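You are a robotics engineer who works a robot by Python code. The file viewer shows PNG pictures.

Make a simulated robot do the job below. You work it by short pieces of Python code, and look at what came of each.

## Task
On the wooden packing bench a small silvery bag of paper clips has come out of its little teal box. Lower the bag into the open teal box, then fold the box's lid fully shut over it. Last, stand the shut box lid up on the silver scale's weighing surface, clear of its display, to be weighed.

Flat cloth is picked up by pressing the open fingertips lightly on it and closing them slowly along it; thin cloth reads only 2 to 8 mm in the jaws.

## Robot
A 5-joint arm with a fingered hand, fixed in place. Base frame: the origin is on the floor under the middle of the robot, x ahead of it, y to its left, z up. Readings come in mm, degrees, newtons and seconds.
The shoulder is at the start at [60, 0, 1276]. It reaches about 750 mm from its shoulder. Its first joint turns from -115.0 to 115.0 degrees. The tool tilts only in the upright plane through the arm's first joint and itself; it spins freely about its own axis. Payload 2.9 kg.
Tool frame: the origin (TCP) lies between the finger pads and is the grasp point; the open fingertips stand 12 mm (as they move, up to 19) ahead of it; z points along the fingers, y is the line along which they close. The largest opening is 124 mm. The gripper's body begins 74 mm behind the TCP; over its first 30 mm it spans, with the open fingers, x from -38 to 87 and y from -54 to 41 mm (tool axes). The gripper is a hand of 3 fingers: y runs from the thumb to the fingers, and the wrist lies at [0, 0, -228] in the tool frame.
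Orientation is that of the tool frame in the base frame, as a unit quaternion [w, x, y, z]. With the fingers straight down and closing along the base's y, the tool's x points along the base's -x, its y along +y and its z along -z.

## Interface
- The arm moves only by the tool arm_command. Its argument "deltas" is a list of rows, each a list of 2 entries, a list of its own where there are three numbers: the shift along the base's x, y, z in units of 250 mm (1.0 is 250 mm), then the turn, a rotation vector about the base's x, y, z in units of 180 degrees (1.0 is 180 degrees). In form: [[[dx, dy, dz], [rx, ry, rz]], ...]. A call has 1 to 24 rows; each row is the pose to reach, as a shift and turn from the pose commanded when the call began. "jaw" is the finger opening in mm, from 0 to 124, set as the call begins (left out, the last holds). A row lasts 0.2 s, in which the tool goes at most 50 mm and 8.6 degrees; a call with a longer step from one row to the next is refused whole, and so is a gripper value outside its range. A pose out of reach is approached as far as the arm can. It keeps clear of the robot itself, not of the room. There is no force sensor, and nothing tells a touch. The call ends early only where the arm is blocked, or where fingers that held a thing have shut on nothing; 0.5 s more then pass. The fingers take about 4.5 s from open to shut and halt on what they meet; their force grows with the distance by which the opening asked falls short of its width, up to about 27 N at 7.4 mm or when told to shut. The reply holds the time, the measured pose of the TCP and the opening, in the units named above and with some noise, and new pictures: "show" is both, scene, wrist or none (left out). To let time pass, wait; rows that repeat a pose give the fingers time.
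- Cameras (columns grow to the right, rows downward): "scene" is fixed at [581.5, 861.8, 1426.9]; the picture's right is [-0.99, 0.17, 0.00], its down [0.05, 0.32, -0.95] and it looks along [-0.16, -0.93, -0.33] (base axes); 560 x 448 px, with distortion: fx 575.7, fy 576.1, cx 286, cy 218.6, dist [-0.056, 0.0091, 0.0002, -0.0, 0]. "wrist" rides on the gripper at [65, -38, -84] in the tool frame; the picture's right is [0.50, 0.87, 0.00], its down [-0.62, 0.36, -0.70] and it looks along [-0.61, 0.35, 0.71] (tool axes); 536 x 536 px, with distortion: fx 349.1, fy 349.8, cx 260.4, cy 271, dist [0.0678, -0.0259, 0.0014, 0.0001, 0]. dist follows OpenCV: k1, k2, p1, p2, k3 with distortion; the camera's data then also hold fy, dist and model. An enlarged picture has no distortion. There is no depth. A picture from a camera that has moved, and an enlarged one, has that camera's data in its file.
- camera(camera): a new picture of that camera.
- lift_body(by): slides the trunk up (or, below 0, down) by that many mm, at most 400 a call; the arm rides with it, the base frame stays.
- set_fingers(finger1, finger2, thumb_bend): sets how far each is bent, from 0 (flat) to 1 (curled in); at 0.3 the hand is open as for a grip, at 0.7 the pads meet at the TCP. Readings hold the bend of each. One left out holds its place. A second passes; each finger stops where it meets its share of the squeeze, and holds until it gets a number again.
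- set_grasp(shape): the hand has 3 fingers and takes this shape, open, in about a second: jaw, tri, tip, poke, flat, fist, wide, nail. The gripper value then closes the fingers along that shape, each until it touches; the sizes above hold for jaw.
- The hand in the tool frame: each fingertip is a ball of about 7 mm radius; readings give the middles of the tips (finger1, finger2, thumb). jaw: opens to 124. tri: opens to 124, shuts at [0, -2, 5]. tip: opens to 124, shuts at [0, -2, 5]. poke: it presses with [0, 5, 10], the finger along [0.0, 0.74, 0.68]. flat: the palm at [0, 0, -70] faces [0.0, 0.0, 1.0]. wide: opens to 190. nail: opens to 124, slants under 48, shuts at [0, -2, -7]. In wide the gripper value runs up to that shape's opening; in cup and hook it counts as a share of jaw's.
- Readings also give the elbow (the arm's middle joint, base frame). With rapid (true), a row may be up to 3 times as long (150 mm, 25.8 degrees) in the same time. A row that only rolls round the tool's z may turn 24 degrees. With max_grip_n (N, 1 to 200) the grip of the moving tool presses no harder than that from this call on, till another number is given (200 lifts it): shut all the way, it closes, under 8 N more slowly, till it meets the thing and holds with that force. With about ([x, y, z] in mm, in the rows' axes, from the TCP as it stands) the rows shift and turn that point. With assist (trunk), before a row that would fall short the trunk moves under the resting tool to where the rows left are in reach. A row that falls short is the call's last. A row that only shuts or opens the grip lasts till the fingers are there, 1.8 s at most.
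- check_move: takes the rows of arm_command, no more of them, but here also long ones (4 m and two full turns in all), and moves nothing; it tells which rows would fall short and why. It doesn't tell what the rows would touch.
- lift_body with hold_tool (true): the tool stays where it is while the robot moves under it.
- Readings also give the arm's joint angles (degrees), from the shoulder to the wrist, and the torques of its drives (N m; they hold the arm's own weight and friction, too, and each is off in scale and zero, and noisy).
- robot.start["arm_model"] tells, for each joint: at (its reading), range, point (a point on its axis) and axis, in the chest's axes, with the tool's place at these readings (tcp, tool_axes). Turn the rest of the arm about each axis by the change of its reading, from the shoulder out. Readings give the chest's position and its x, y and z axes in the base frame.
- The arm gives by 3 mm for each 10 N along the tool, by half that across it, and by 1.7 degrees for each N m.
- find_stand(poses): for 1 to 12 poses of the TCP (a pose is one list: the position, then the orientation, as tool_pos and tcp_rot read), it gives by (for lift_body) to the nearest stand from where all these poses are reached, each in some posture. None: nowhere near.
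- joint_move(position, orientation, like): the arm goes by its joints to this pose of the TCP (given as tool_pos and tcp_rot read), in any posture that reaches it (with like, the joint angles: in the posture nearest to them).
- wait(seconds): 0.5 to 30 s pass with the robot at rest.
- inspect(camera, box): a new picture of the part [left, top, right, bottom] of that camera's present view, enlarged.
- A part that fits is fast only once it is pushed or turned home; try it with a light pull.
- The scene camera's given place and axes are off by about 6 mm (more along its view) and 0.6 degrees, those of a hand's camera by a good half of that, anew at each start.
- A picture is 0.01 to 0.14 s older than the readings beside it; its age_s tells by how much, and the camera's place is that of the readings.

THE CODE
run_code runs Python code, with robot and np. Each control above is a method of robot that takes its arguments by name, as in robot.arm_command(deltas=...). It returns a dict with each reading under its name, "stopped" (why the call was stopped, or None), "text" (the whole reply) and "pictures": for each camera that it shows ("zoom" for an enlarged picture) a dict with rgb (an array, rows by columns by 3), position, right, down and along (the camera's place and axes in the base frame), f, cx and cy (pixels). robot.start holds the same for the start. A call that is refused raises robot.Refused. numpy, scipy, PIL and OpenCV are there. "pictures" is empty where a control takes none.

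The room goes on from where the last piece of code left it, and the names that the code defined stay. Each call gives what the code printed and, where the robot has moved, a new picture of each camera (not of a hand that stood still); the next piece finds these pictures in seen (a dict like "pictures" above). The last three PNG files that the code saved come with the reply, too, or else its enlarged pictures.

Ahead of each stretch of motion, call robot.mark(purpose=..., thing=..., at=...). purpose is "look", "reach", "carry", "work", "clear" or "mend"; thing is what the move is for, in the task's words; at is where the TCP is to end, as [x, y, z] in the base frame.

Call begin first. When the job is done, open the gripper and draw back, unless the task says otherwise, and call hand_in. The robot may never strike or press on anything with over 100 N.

Request:
begin()

```text
The code runs in /workdir/runs/start0.
clock: 0.0
tool_pos: [236.2, -359.2, 1238.0]
tcp_rot: [0.0, 0.0, 1.0, 0.0]
width: 124.0
shape: jaw
bend: [0.3, 0.3, 0.3]
fingertips: [[59.2, 34.2, 4.9], [-59.1, 33.4, 4.9], [0.4, -69.1, 5.1]]
joint angles: [63.8, 30.2, 0.0, 80.0, 0.0, 69.7, -153.8]
joint torques: [0.32, -8.22, 0.21, -2.35, 0.0, -0.15, -0.03]
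elbow: [138.3, -157.3, 1514.5]
trunk travel left (down, up): [-817.0, 173.0]
chest position: [1.3, -0.4, 1276.4]
chest axes: [[1.0, 0.0, 0.0002], [0.0, 1.0, 0.0003], [-0.0002, -0.0003, 1.0]]
at 0 s; pictures: scene, wrist
```

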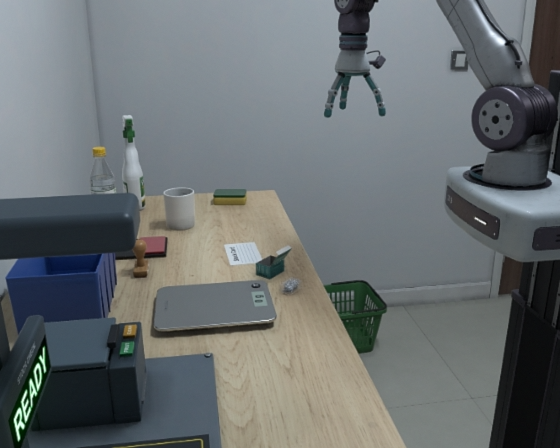

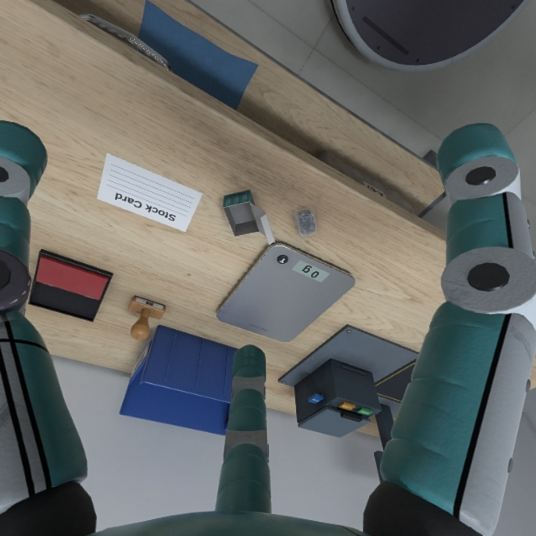

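```python
from PIL import Image
import cv2, json
s=robot.start
print({k:v for k,v in s.items() if k not in('pictures','text')})
for k,p in s['pictures'].items(): print(k,{a:b for a,b in p.items() if a!='rgb'})
z1=robot.inspect(camera='scene',box=[235,230,315,310])
z2=robot.inspect(camera='wrist',box=[210,160,330,280])
z3=robot.inspect(camera='scene',box=[140,220,320,364])
for z in (z1,z2,z3): print({a:(b if a!='rgb' else b.shape) for a,b in z['pictures']['zoom'].items()})
```

```text
{'stopped': None, 'clock': 0.0, 'tool_pos': [236.2, -359.2, 1238.0], 'tcp_rot': [0.0, 0.0, 1.0, 0.0], 'width': 124.0, 'shape': 'jaw', 'bend': [0.3, 0.3, 0.3], 'fingertips': [[59.2, 34.2, 4.9], [-59.1, 33.4, 4.9], [0.4, -69.1, 5.1]], 'joint angles': [63.8, 30.2, 0.0, 80.0, 0.0, 69.7, -153.8], 'joint torques': [0.32, -8.22, 0.21, -2.35, 0.0, -0.15, -0.03], 'elbow': [138.3, -157.3, 1514.5], 'trunk travel left (down, up)': [-817.0, 173.0], 'chest position': [1.3, -0.4, 1276.4], 'chest axes': [[1.0, 0.0, 0.0002], [0.0, 1.0, 0.0003], [-0.0002, -0.0003, 1.0]], 'arm_model': {'at': [63.81, 30.22, 0.0, 80.03, 0.0, 69.75, -153.81], 'range': [[-112.0, 112.0], [-18.0, 155.0], [0.0, 0.0], [2.0, 147.0], [0.0, 0.0], [-115.0, 115.0], [-172.0, 172.0]], 'point': [[60.2, 0.4, -99.9], [60.2, 0.4, 0.1], [79.8, -39.4, 76.3], [138.1, -157.8, 237.4], [173.1, -228.9, 243.3], [236.8, -358.4, 190.1], [236.8, -358.5, 120.1]], 'axis': [[-0.0002, -0.0003, -1.0], [0.8973, 0.4414, -0.0003], [0.0, 0.0, 0.0], [0.8973, 0.4414, -0.0003], [0.0, 0.0, 0.0], [0.8973, 0.4414, -0.0003], [-0.0001, -0.0004, -1.0]], 'slides': [False, False, False, False, False, False, False], 'tcp': [236.7, -358.5, -38.1], 'tool_axes': [[-1.0, 0.0, 0.0001], [0.0, 1.0, -0.0004], [-0.0001, -0.0004, -1.0]]}}
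scene {'position': array([ 581.5,  861.8, 1426.9]), 'right': array([-0.9859,  0.1676,  0.    ]), 'down': array([ 0.0545,  0.3207, -0.9456]), 'along': array([-0.1585, -0.9322, -0.3253]), 'f': 575.7, 'cx': 286.0, 'cy': 218.6, 'fy': 576.1, 'dist': array([-0.056 ,  0.0091,  0.0002, -0.    ,  0.    ]), 'model': 'radial', 'age_s': 0.132}
wrist {'position': array([ 170.8, -397.9, 1321.9]), 'right': array([-0.4995,  0.8663, -0.001 ]), 'down': array([0.6169, 0.3565, 0.7016]), 'along': array([ 0.6083,  0.3498, -0.7125]), 'f': 349.1, 'cx': 260.4, 'cy': 271.0, 'fy': 349.8, 'dist': array([ 0.0678, -0.0259,  0.0014,  0.0001,  0.    ]), 'model': 'radial', 'age_s': 0.11}
{'position': array([ 581.5,  861.8, 1426.9]), 'right': array([-0.9859,  0.1676,  0.    ]), 'down': array([ 0.0545,  0.3207, -0.9456]), 'along': array([-0.1585, -0.9322, -0.3253]), 'f': 3202.3, 'cx': 341.3, 'cy': -63.6, 'age_s': 0.132, 'rgb': (445, 560, 3)}
{'position': array([ 170.8, -397.9, 1321.9]), 'right': array([-0.4995,  0.8663, -0.001 ]), 'down': array([0.6169, 0.3565, 0.7016]), 'along': array([ 0.6083,  0.3498, -0.7125]), 'f': 1562.5, 'cx': 225.1, 'cy': 494.6, 'age_s': 0.11, 'rgb': (536, 536, 3)}
{'position': array([ 581.5,  861.8, 1426.9]), 'right': array([-0.9859,  0.1676,  0.    ]), 'down': array([ 0.0545,  0.3207, -0.9456]), 'along': array([-0.1585, -0.9322, -0.3253]), 'f': 1770.4, 'cx': 453.5, 'cy': -4.6, 'age_s': 0.132, 'rgb': (445, 560, 3)}
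at 0 s; pictures: 002_zoom.png, 003_zoom.png, 004_zoom.png
```

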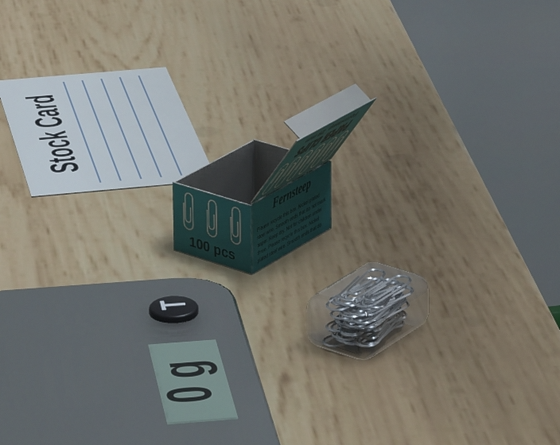

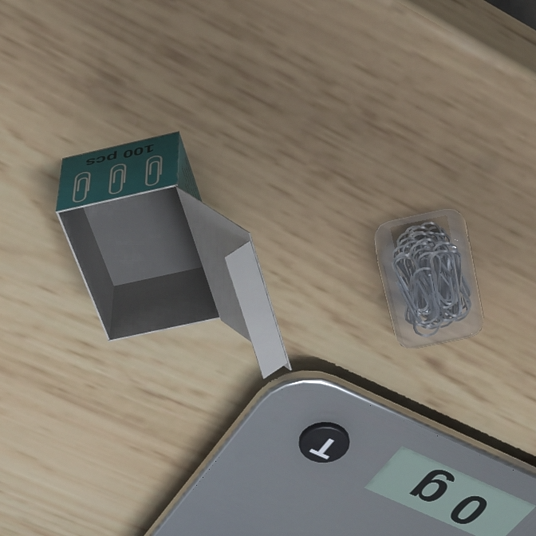

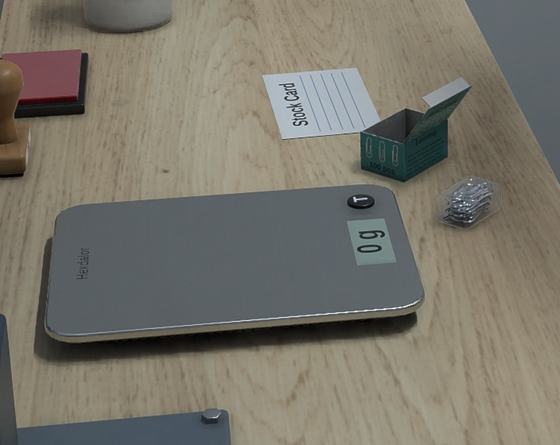

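```python
from PIL import ImageDraw
def ray(p,u,v):
    if 'dist' in p and p.get('dist') is not None:
        K=np.array([[p['f'],0,p['cx']],[0,p.get('fy',p['f']),p['cy']],[0,0,1]])
        x,y=cv2.undistortPoints(np.array([[[u,v]]],float),K,np.array(p['dist']))[0,0]
    else:
        x=(u-p['cx'])/p['f'];y=(v-p['cy'])/p.get('fy',p['f'])
    d=p['along']+x*p['right']+y*p['down']
    return np.array(p['position'],float),d/np.linalg.norm(d)
def proj(p,X):
    X=np.atleast_2d(X)-p['position']
    c=np.stack([X@p['right'],X@p['down'],X@p['along']],1)
    if 'dist' in p and p.get('dist') is not None:
        K=np.array([[p['f'],0,p['cx']],[0,p.get('fy',p['f']),p['cy']],[0,0,1]])
        return cv2.projectPoints(c.astype(float),np.zeros(3),np.zeros(3),K,np.array(p['dist']))[0][:,0]
    return np.stack([p['cx']+p['f']*c[:,0]/c[:,2],p['cy']+p['f']*c[:,1]/c[:,2]],1)
def tri(*obs):
    A=np.zeros((3,3));b=np.zeros(3);R=[]
    for p,u,v in obs:
        o,d=ray(p,u,v);M=np.eye(3)-np.outer(d,d);A+=M;b+=M@o;R.append((o,M))
    X=np.linalg.solve(A,b)
    return X.round(1),[round(float(np.linalg.norm(M@(X-o))),1) for o,M in R]
def onz(p,u,v,z):
    o,d=ray(p,u,v);return (o+d*(z-o[2])/d[2]).round(1)
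def grid(p,name,box=None,k=2,step=20):
    im=Image.fromarray(p['rgb'])
    if box is None: box=(0,0,im.width,im.height)
    im=im.crop(box).resize(((box[2]-box[0])*k,(box[3]-box[1])*k),Image.LANCZOS)
    d=ImageDraw.Draw(im)
    for x in range((box[0]+step-1)//step*step,box[2],step):
        d.text(((x-box[0]+.5)*k+1,0),str(x),fill=(255,255,0))
        for y in range((box[1]+step-1)//step*step,box[3],step):
            cx,cy=(x-box[0]+.5)*k,(y-box[1]+.5)*k
            d.line([cx-2,cy,cx+2,cy],fill=(255,0,0));d.line([cx,cy-2,cx,cy+2],fill=(255,0,0))
    for y in range((box[1]+step-1)//step*step,box[3],step): d.text((0,(y-box[1]+.5)*k-4),str(y),fill=(255,255,0))
    im.save(name)
S1=z1['pictures']['zoom'];W1=z2['pictures']['zoom'];S3=z3['pictures']['zoom']
grid(S1,'a.png',(150,60,450,380),3)
grid(W1,'b.png',(30,110,320,400),3)
grid(W1,'c.png',(280,180,536,536),3)
```

```text
at 0 s; pictures: a.png, b.png, c.png
```

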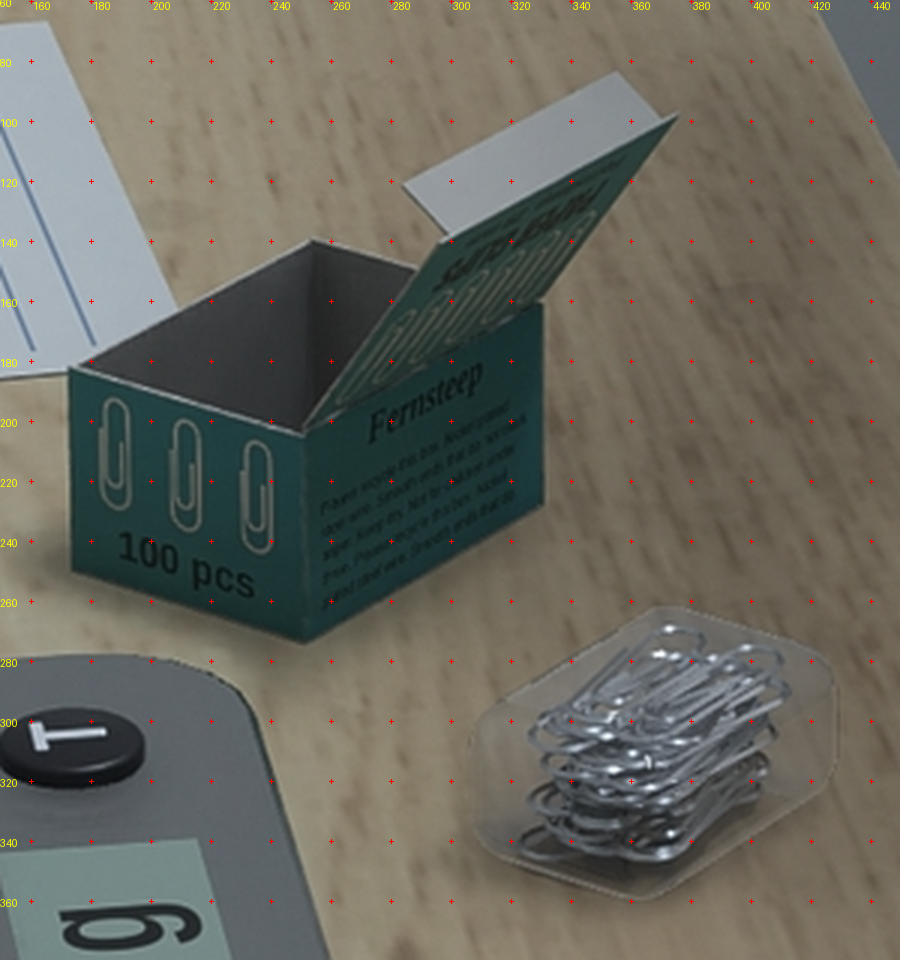

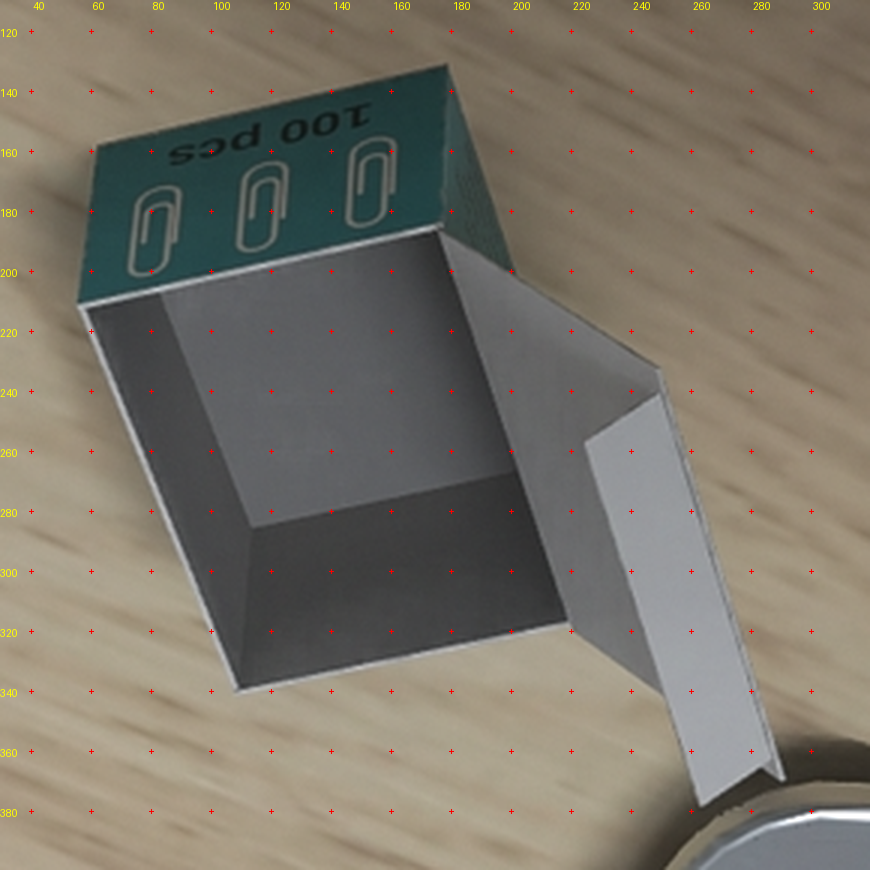

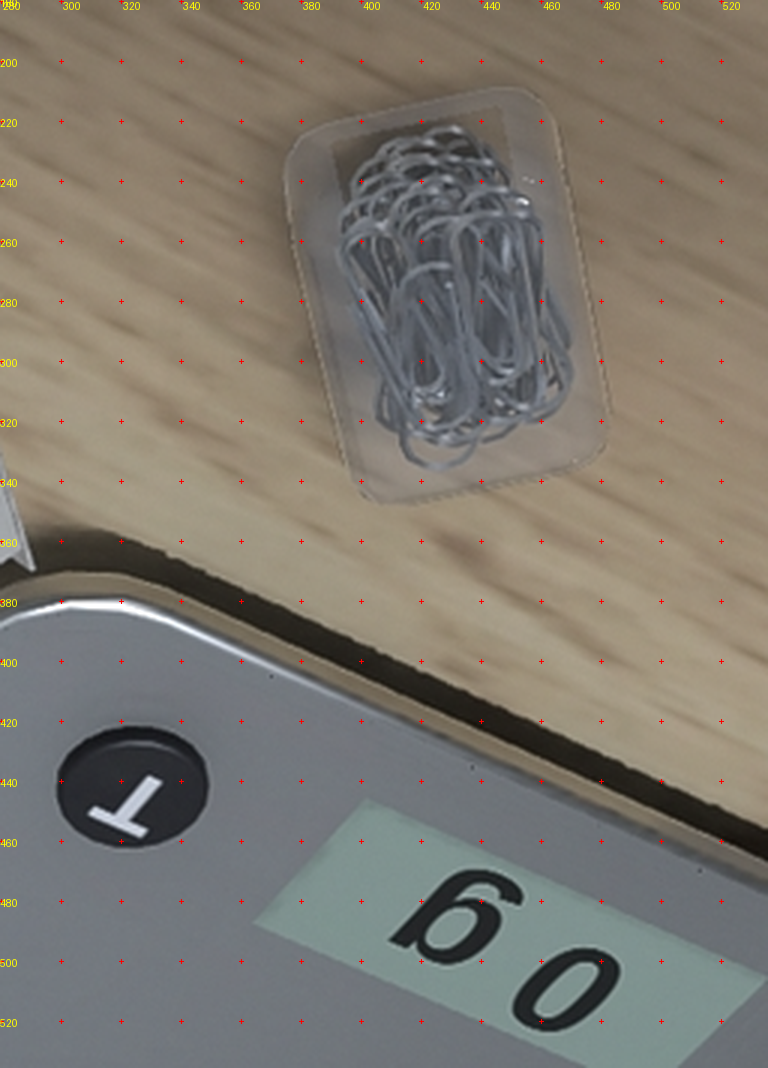

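```python
pts={'A':((172.5,182),(108,340)),'B':((251,204),(220,317)),'C':((330.5,160),(176.5,184.5)),'D':((253.5,139),(55.5,211)),
'LB':((296.5,139.5),(291,370)),'LC':((376,97.5),(249.5,232)),'FB':((283.5,121),(263,378)),'FC':((355,83),(224.5,256.5)),'Cb':((331,227),(178.5,131)),
'disp1':((215,339),(401.5,445.5)),'disp2':((148,345),(364,486.5)),'bag':((368,310),(429,278))}
P={}
for k,(a,b) in pts.items():
    P[k],e=tri((S1,*a),(W1,*b));print(k,P[k],e)
for a,b in ['AB','BC','CD','DA',('B','LB'),('C','LC'),('LB','FB'),('LC','FC'),('C','Cb'),('FB','FC')]:
    d=P[b]-P[a];print(a,b,d.round(1),np.linalg.norm(d).round(1),np.degrees(np.arctan2(d[1],d[0])).round(1))
```

```text
A [ 456.8 -274.1  935.4] [2.6, 2.6]
B [ 430.4 -248.1  935.7] [3.1, 3.1]
C [ 394.1 -283.2  936.5] [3.3, 3.3]
D [ 420.3 -309.6  936.4] [2.8, 2.8]
LB [ 415.2 -232.5  967.5] [3.2, 3.2]
LC [ 378.9 -268.   967.9] [3.4, 3.4]
FB [ 418.8 -240.2  972.1] [3.1, 3.1]
FC [ 386.3 -271.7  973. ] [3.2, 3.2]
Cb [ 394.  -283.2  907.8] [3.3, 3.3]
disp1 [ 456.  -160.9  923.2] [3.2, 3.2]
disp2 [ 479.7 -161.   922.8] [3.0, 3.0]
bag [ 396.2 -190.1  915.8] [3.7, 3.7]
A B [-26.4  26.    0.3] 37.1 135.4
B C [-36.3 -35.1   0.8] 50.5 -136.0
C D [ 26.2 -26.4  -0.1] 37.2 -45.2
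D A [36.5 35.5 -1. ] 50.9 44.2
B LB [-15.2  15.6  31.8] 38.5 134.3
C LC [-15.2  15.2  31.4] 38.1 135.0
LB FB [ 3.6 -7.7  4.6] 9.7 -64.9
LC FC [ 7.4 -3.7  5.1] 9.7 -26.6
C Cb [ -0.1   0.  -28.7] 28.7 180.0
FB FC [-32.5 -31.5   0.9] 45.3 -135.9
at 0 s; pictures: none, as the robot has not moved
```

```python
zh=robot.inspect(camera='scene',box=[305,35,405,125])
zb=robot.inspect(camera='scene',box=[268,268,313,304])
zw=robot.inspect(camera='wrist',box=[281,197,331,247])
```

```text
at 0 s; pictures: 005_zoom.png, 006_zoom.png, 007_zoom.png
```

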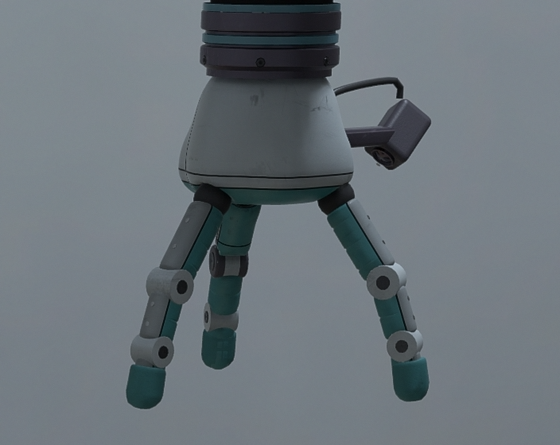

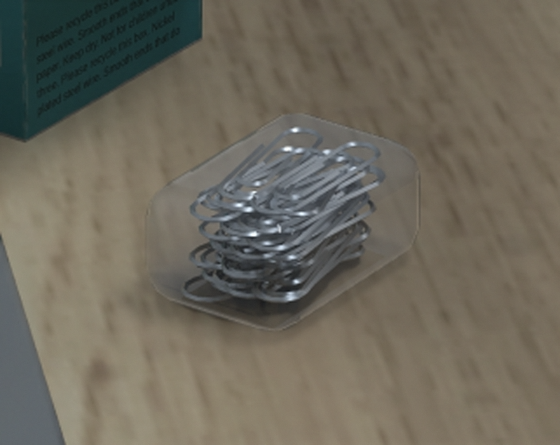

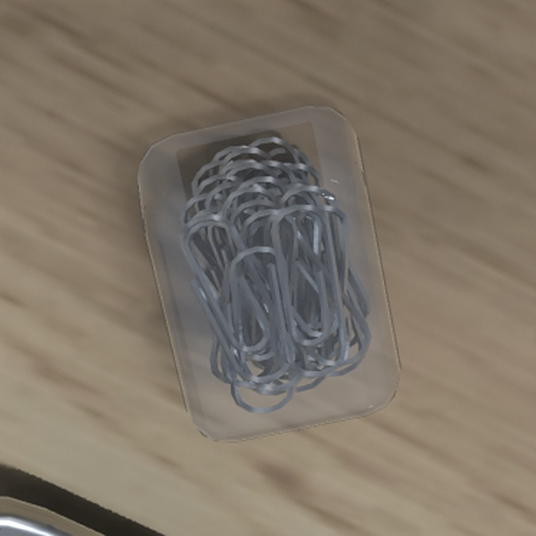

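```python
from scipy.optimize import least_squares
from scipy.spatial import ConvexHull
from scipy.spatial.transform import Rotation as Rot
SB=zb['pictures']['zoom'];WB=zw['pictures']['zoom'];SH=zh['pictures']['zoom']
n=400;i=np.arange(n)+.5;ph=np.arccos(1-2*i/n);th=np.pi*(1+5**.5)*i
sph=np.stack([np.cos(th)*np.sin(ph),np.sin(th)*np.sin(ph),np.cos(ph)],1)
def rbox(c,yaw,L,W,H,r):
    cs=np.array([[a*(L/2-r),b*(W/2-r),d*(H/2-r)] for a in(-1,1) for b in(-1,1) for d in(-1,1)])
    X=(cs[:,None]+r*sph[None]).reshape(-1,3)
    return Rot.from_euler('z',yaw,degrees=True).apply(X)+c
def sil(p,X,uv):
    h=ConvexHull(proj(p,X));return (np.array(uv)@h.equations[:,:2].T+h.equations[:,2]).max(1)
sS=[(289,113),(274,120),(220,152),(165,185),(148,205),(146,240),(149,278),(168,299),(215,316),(265,330),(285,326),(345,289),(405,251),(418,230),(421,190),(418,160),(398,140),(350,126),(305,114)]
sW=[(310,106),(335,110),(355,132),(368,205),(385,290),(400,375),(395,398),(378,412),(300,428),(225,441),(205,436),(187,412),(165,320),(142,215),(138,170),(150,146),(168,135),(240,119)]
def f(q):
    X=rbox(q[:3],*q[3:8])
    return np.r_[sil(SB,X+q[8]*np.array([.8,-.2,.5]),sS),sil(WB,X-q[8]*np.array([.8,-.2,.5]),sW)]
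r=least_squares(f,[396,-190,916,48,40,28,18,4,0],diff_step=None)
print(r.x.round(1),np.abs(r.fun).max())
# fingertips seen
def Rq(q): return Rot.from_quat([q[1],q[2],q[3],q[0]])
tips=Rq(s['tcp_rot']).apply(s['fingertips'])+s['tool_pos']
print(proj(SH,tips),proj(s['pictures']['wrist'],tips))
W0=s['pictures']['wrist'];S0=s['pictures']['scene']
for uv in [(277,240),(358,277),(287,344),(214,317),(310,270),(283,260)]: print(onz(W0,*uv,923))
for uv in [(395,183),(428,308),(45,338),(56,205)]: print(onz(S3,*uv,923))
```

```text
[ 396.  -190.5  916.3   44.2   42.6   29.    20.6    5.3   -4.1] 4.398861758938381
[[395.94003491 402.85555571]
 [132.92917271 409.75924865]
 [205.86157946 372.54784733]] [[493.75804918 144.97239929]
 [261.17366225 357.06688585]
 [ 32.24790402 142.0549372 ]]
[ 443.6 -212.8  923. ]
[443.9 -58.2 923. ]
[662.5 -53.3 923. ]
[ 656.5 -216.8  923. ]
[ 469.8 -134.6  923. ]
[ 473.  -183.6  923. ]
[ 439.2 -208.5  923. ]
[443.6 -36.9 923. ]
[660.3 -39.2 923. ]
[ 661.4 -212.1  923. ]
at 0 s; pictures: none, as the robot has not moved
```

```python
R0=Rq([0,0,1,0])
def ori(pos,yaw,tilt=0):
    az=np.arctan2(pos[1],pos[0]-60.)
    ax=np.array([np.sin(az),-np.cos(az),0])   # + tilts fingers outward
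    return Rot.from_rotvec(ax*np.radians(tilt))*Rot.from_euler('z',yaw,degrees=True)*R0
def quat(R):
    q=R.as_quat();return [float(q[3]),float(q[0]),float(q[1]),float(q[2])]
cmd={'p':np.array(s['tool_pos']),'R':R0,'yaw':0.,'tilt':0.}
def rows(poses):
    return [[((np.array(p)-cmd['p'])/250).tolist(),((ori(p,y,t)*cmd['R'].inv()).as_rotvec()/np.pi).tolist()] for p,y,t in poses]
log=[]
def brief(r): print({k:r[k] for k in('stopped','clock','tool_pos','tcp_rot','width','bend','fingertips','joint angles','joint torques','chest position') if k in r})
def go(poses,**kw):
    r=robot.arm_command(deltas=rows(poses),**kw)
    p,y,t=poses[-1];cmd.update(p=np.array(p,float),R=ori(p,y,t),yaw=y,tilt=t)
    log.append(r);brief(r);print('cmd',cmd['p'].round(1),y,t);return r
def ease(n,a=.2):
    t=np.arange(1,n+1)/n;v=1/(1-a)
    return np.where(t<a,v*t*t/(2*a),np.where(t>1-a,1-v*(1-t)**2/(2*a),v*(t-a/2)))
def line(p,yaw,tilt,n,a=.25):
    return [(cmd['p']+(np.array(p)-cmd['p'])*e,cmd['yaw']+(yaw-cmd['yaw'])*e,cmd['tilt']+(tilt-cmd['tilt'])*e) for e in ease(n,a)]
def dirv(a): return np.array([np.cos(np.radians(a)),np.sin(np.radians(a)),0])
Y=-135.7
for p,y,t in [([384.6,-178.6,932],Y,0),([414,-267,955],Y,0),([470,-325,965],Y,15),([545,-120,955],Y+20,0)]:
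    print(robot.find_stand(poses=[list(p)+quat(ori(p,y,t))])['text'])
path=line([384.6,-178.6,1005],Y,0,20,.18)
print(robot.check_move(deltas=rows(path))['text'])
```

```text
by: 0.0
by: -100.0
by: -100.0
by: None
every row is in reach
fingertips at the last pose, as now bent (base frame): [[451.0, -161.0, 1000.0], [366.0, -244.0, 1000.0], [337.0, -129.0, 1000.0]]
at 0 s; pictures: scene, wrist
```

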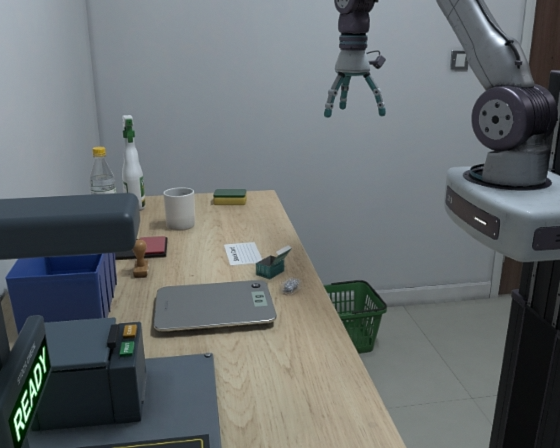

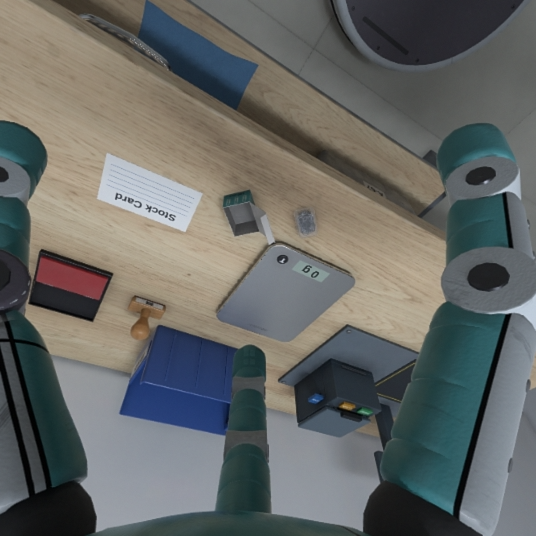

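```python
for p,y,t in [([414,-267,955],Y,0),([430,-283,955],Y,0),([450,-303,955],Y,0),([470,-325,965],Y,0),([470,-325,965],Y,10),([470,-325,965],Y,15),([545,-120,955],Y+20,0),([535,-120,955],Y+20,0),([520,-120,955],Y+20,0)]:
    print(p,y,t,np.hypot(p[0]-60,p[1]).round(),robot.check_move(deltas=rows([(p,y,t)]))['text'])
```

```text
[414, -267, 955] -135.7 0 443.0 every row is in reach
fingertips at the last pose, as now bent (base frame): [[480.0, -250.0, 950.0], [396.0, -332.0, 950.0], [366.0, -217.0, 950.0]]
[430, -283, 955] -135.7 0 466.0 every row is in reach
fingertips at the last pose, as now bent (base frame): [[496.0, -266.0, 950.0], [412.0, -348.0, 950.0], [382.0, -233.0, 950.0]]
[450, -303, 955] -135.7 0 494.0 every row is in reach
fingertips at the last pose, as now bent (base frame): [[516.0, -286.0, 950.0], [432.0, -368.0, 950.0], [402.0, -253.0, 950.0]]
[470, -325, 965] -135.7 0 523.0 would fall short: row 1 (row 1: the arm is stretched; short by 9.0 mm and 3.0 degrees; the last pose is in reach with the trunk moved by -50.0 mm; with assist the robot looks for a place from which the rows are in reach)
fingertips at the last pose, as now bent (base frame): [[536.0, -308.0, 960.0], [452.0, -390.0, 960.0], [422.0, -275.0, 960.0]]
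[470, -325, 965] -135.7 10 523.0 would fall short: row 1 (row 1: the arm can't take that pose from this posture; short by 286.0 mm and 108.0 degrees; another posture of the arm reaches the last pose; with assist the robot looks for a place from which the rows are in reach)
fingertips at the last pose, as now bent (base frame): [[537.0, -308.0, 967.0], [452.0, -391.0, 964.0], [424.0, -277.0, 948.0]]
[470, -325, 965] -135.7 15 523.0 would fall short: row 1 (row 1: the arm can't take that pose from this posture; short by 317.0 mm and 120.0 degrees; another posture of the arm reaches the last pose; with assist the robot looks for a place from which the rows are in reach)
fingertips at the last pose, as now bent (base frame): [[536.0, -308.0, 971.0], [452.0, -391.0, 967.0], [425.0, -278.0, 942.0]]
[545, -120, 955] -115.69999999999999 0 500.0 every row is in reach
fingertips at the last pose, as now bent (base frame): [[602.0, -81.0, 950.0], [550.0, -188.0, 950.0], [483.0, -90.0, 950.0]]
[535, -120, 955] -115.69999999999999 0 490.0 every row is in reach
fingertips at the last pose, as now bent (base frame): [[592.0, -81.0, 950.0], [540.0, -188.0, 950.0], [473.0, -90.0, 950.0]]
[520, -120, 955] -115.69999999999999 0 475.0 every row is in reach
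fingertips at the last pose, as now bent (base frame): [[577.0, -81.0, 950.0], [525.0, -188.0, 950.0], [458.0, -90.0, 950.0]]
at 0 s; pictures: scene, wrist
```

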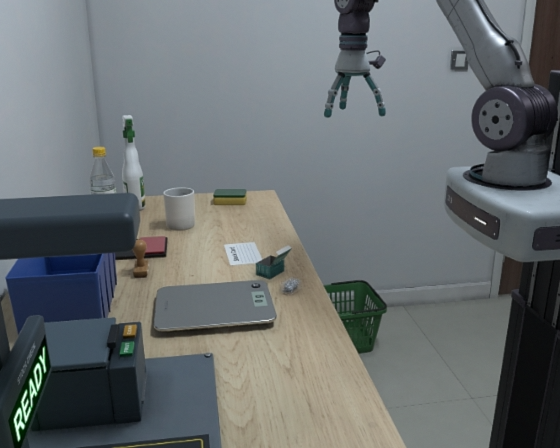

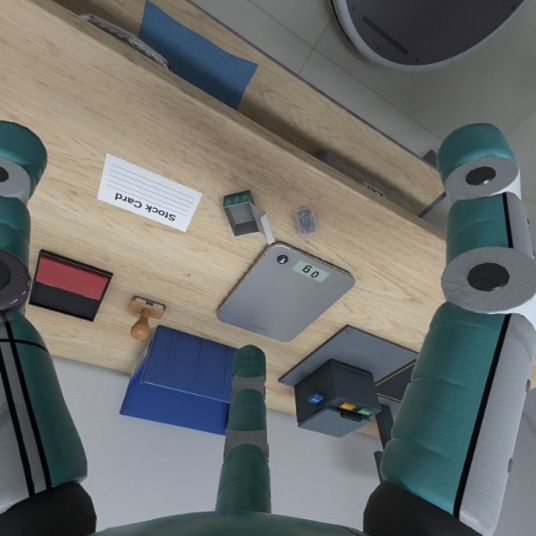

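```python
robot.mark(purpose='reach',thing='bag of paper clips',at=[384.6,-178.6,933])
r1=go(path,jaw=78,max_grip_n=8,show='both')
W2=r1['pictures']['wrist'];S2=r1['pictures']['scene']
print(proj(W2,np.array([P[k] for k in P])).round(1))
```

```text
{'stopped': None, 'clock': 5.0, 'tool_pos': [384.6, -177.3, 1005.6], 'tcp_rot': [-0.002, 0.926, 0.377, -0.002], 'width': 78.2, 'bend': [0.45, 0.45, 0.45], 'fingertips': [[39.4, 23.2, 4.6], [-38.7, 22.7, 4.5], [-1.1, -46.2, 4.7]], 'joint angles': [28.7, 52.3, 0.0, 105.0, 0.0, 23.0, 17.0], 'joint torques': [0.14, -9.59, 0.26, -0.91, 0.01, -0.13, -0.01], 'chest position': [0.7, 0.1, 1276.5]}
cmd [ 384.6 -178.6 1005. ] -135.7 0.0
[[418.5 268.5]
 [370.8 246.1]
 [317.4 297.3]
 [361.2 315. ]
 [351.2 271.4]
 [293.  326.4]
 [361.9 287.4]
 [307.8 335.5]
 [312.7 267.2]
 [418.5  55.1]
 [482.6  35.2]
 [288.6 152.2]]
at 5 s; pictures: scene, wrist
```

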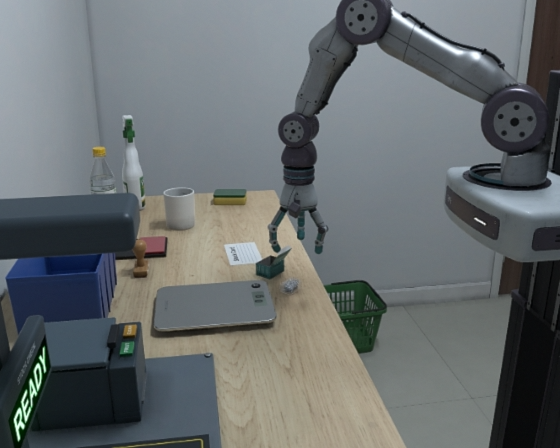

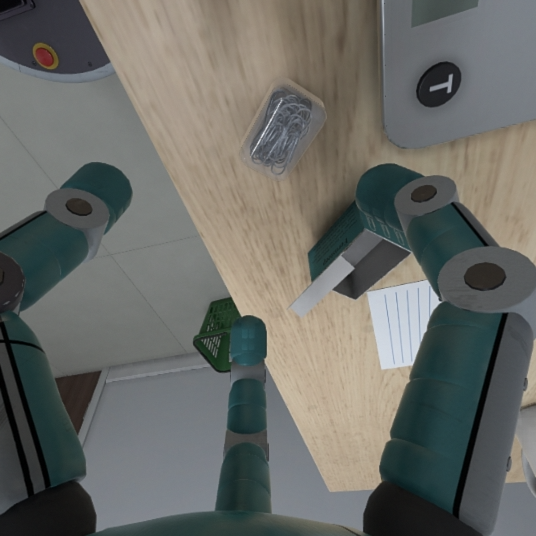

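```python
def zoom(cam,box):
    r=robot.inspect(camera=cam,box=box);p=r['pictures']['zoom'];return p
W2a=zoom('wrist',[275,180,445,380]);W2b=zoom('wrist',[215,60,355,200]);S2a=zoom('scene',[215,205,335,301]);W2c=zoom('wrist',[370,0,536,166])
grid(W2a,'a.png',None,2);grid(W2b,'b.png',None,2);grid(S2a,'c.png',None,2)
rr=robot.camera(camera='wrist');print(rr.keys());print(rr['text'])
for p in (W2,W2a,W2b,W2c,rr['pictures']['wrist']): print(p['position'],p['along'],p['right'])
```

```text
dict_keys(['stopped', 'text', 'taken', 'pictures'])
taken
[ 405.3 -105.5 1089.3] [-0.1912 -0.674  -0.7136] [ 0.9632 -0.269  -0.0039]
[ 405.3 -105.5 1089.3] [-0.1912 -0.674  -0.7136] [ 0.9632 -0.269  -0.0039]
[ 405.3 -105.5 1089.3] [-0.1912 -0.674  -0.7136] [ 0.9632 -0.269  -0.0039]
[ 405.3 -105.5 1089.3] [-0.1912 -0.674  -0.7136] [ 0.9632 -0.269  -0.0039]
[ 405.3 -105.5 1089.3] [-0.1912 -0.674  -0.7136] [ 0.9632 -0.269  -0.0039]
at 5 s; pictures: a.png, b.png, c.png
```

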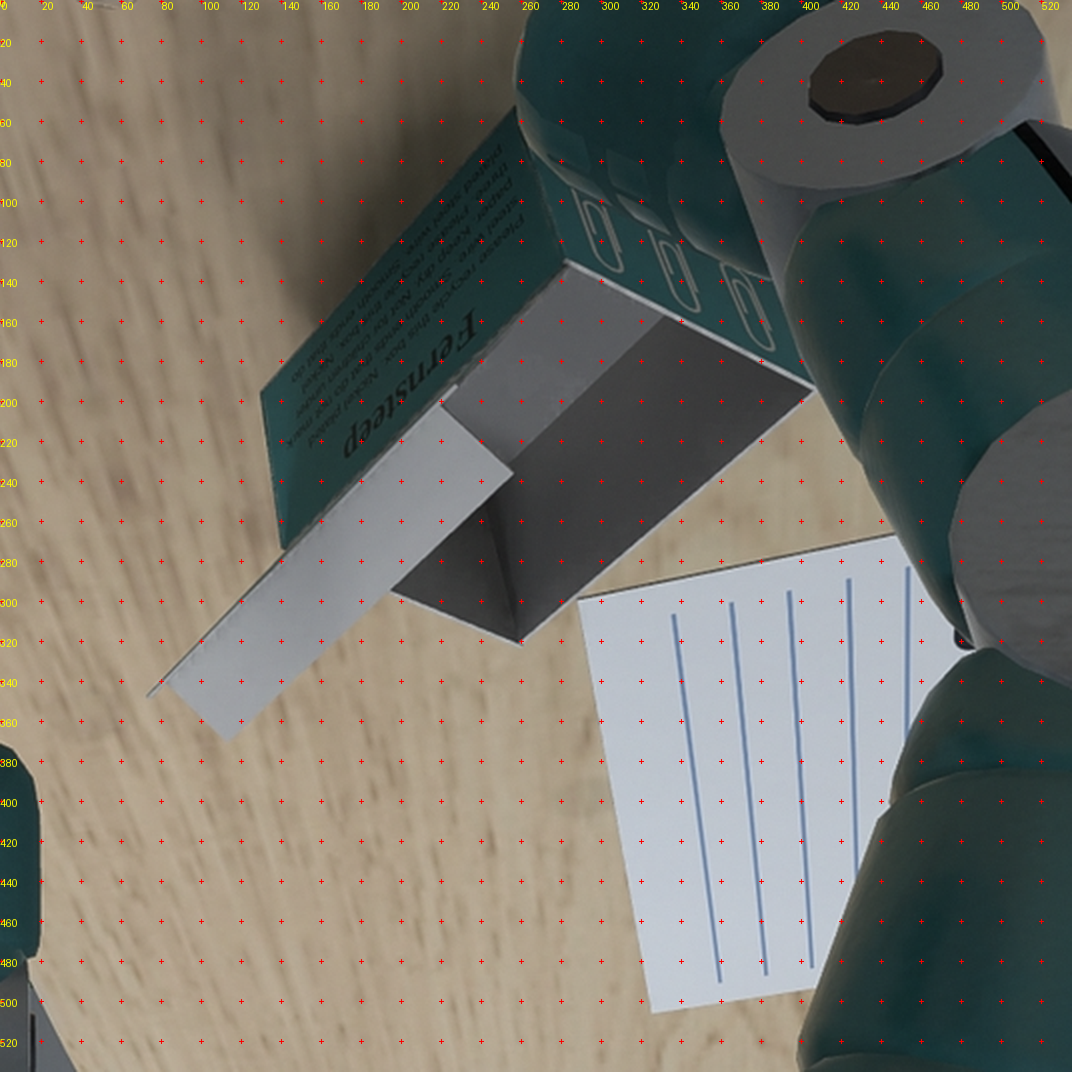

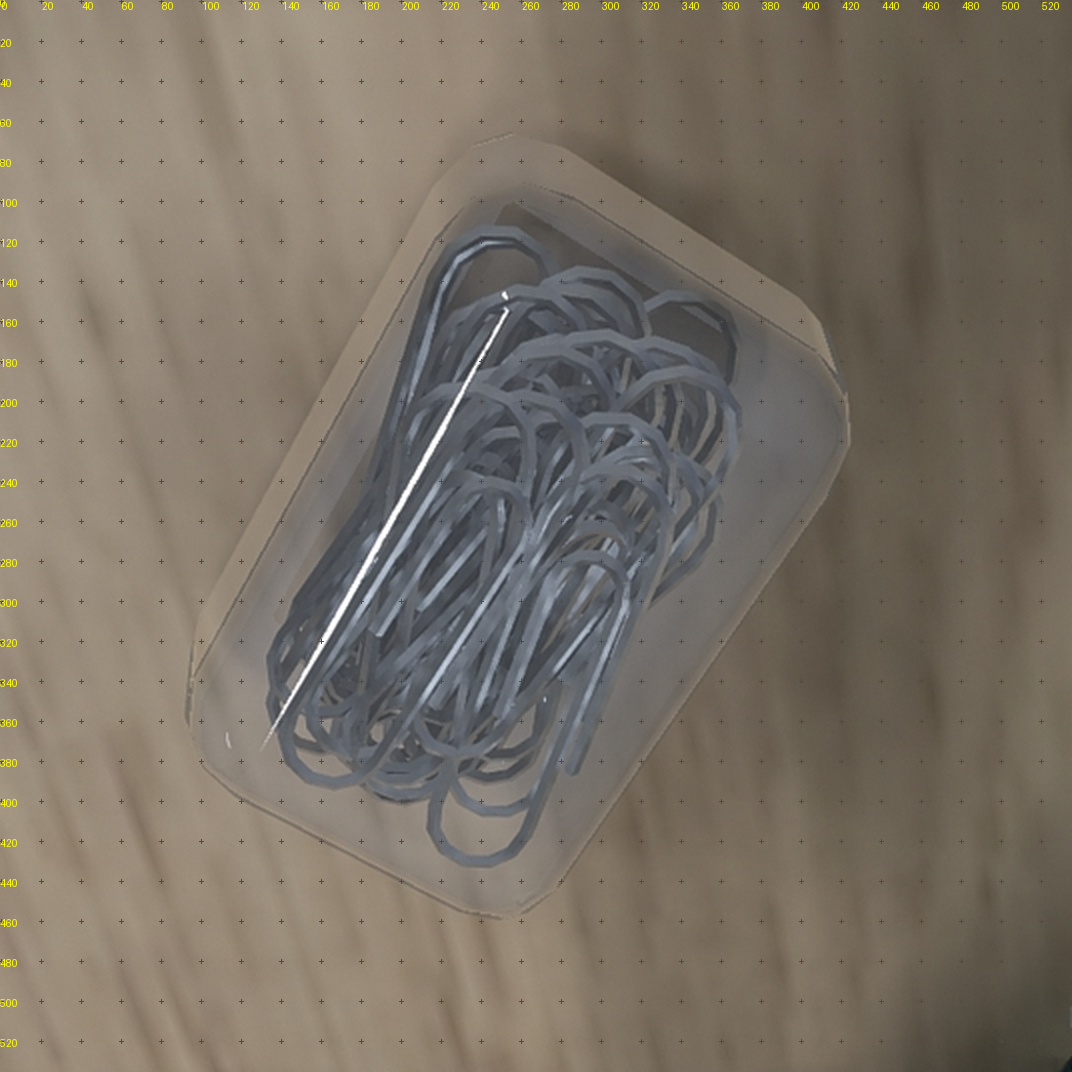

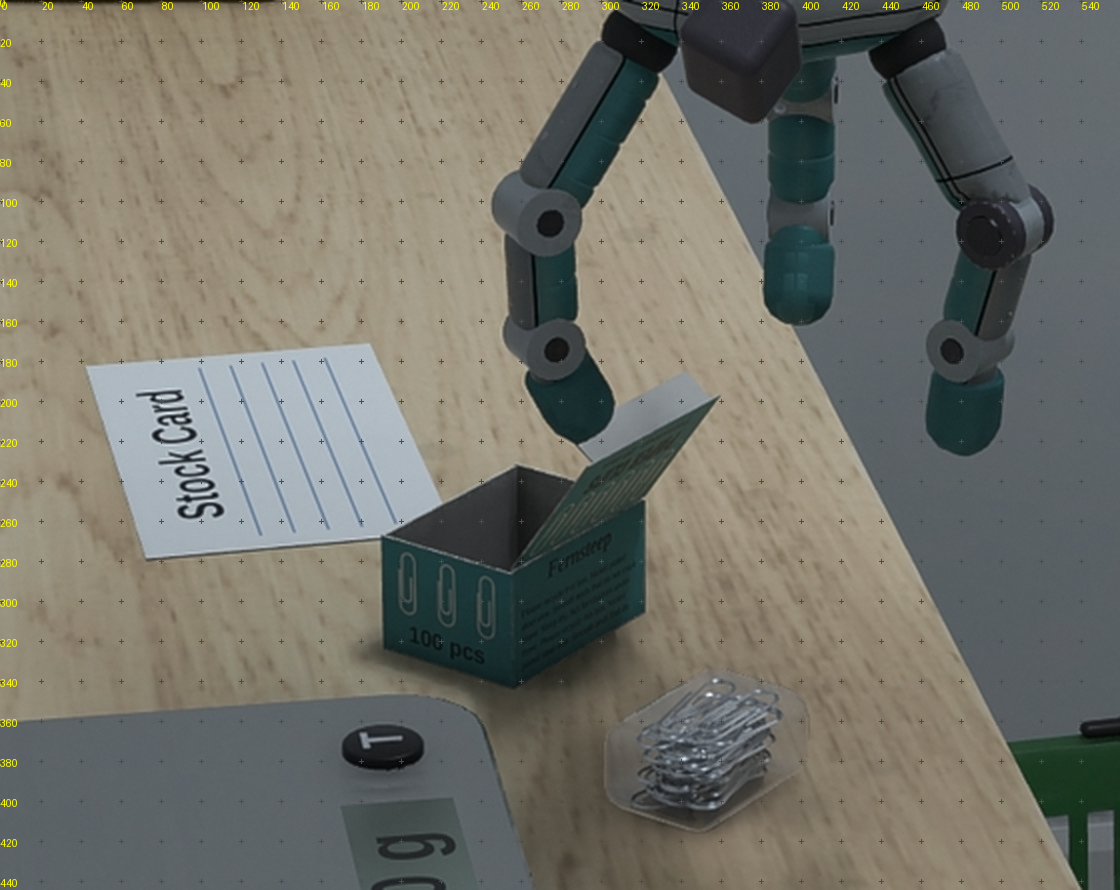

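```python
grid(W0,'a.png',None,2);grid(W2,'b.png',None,2);grid(W2c,'c.png',None,2)
```

```text
at 5 s; pictures: a.png, b.png, c.png
```

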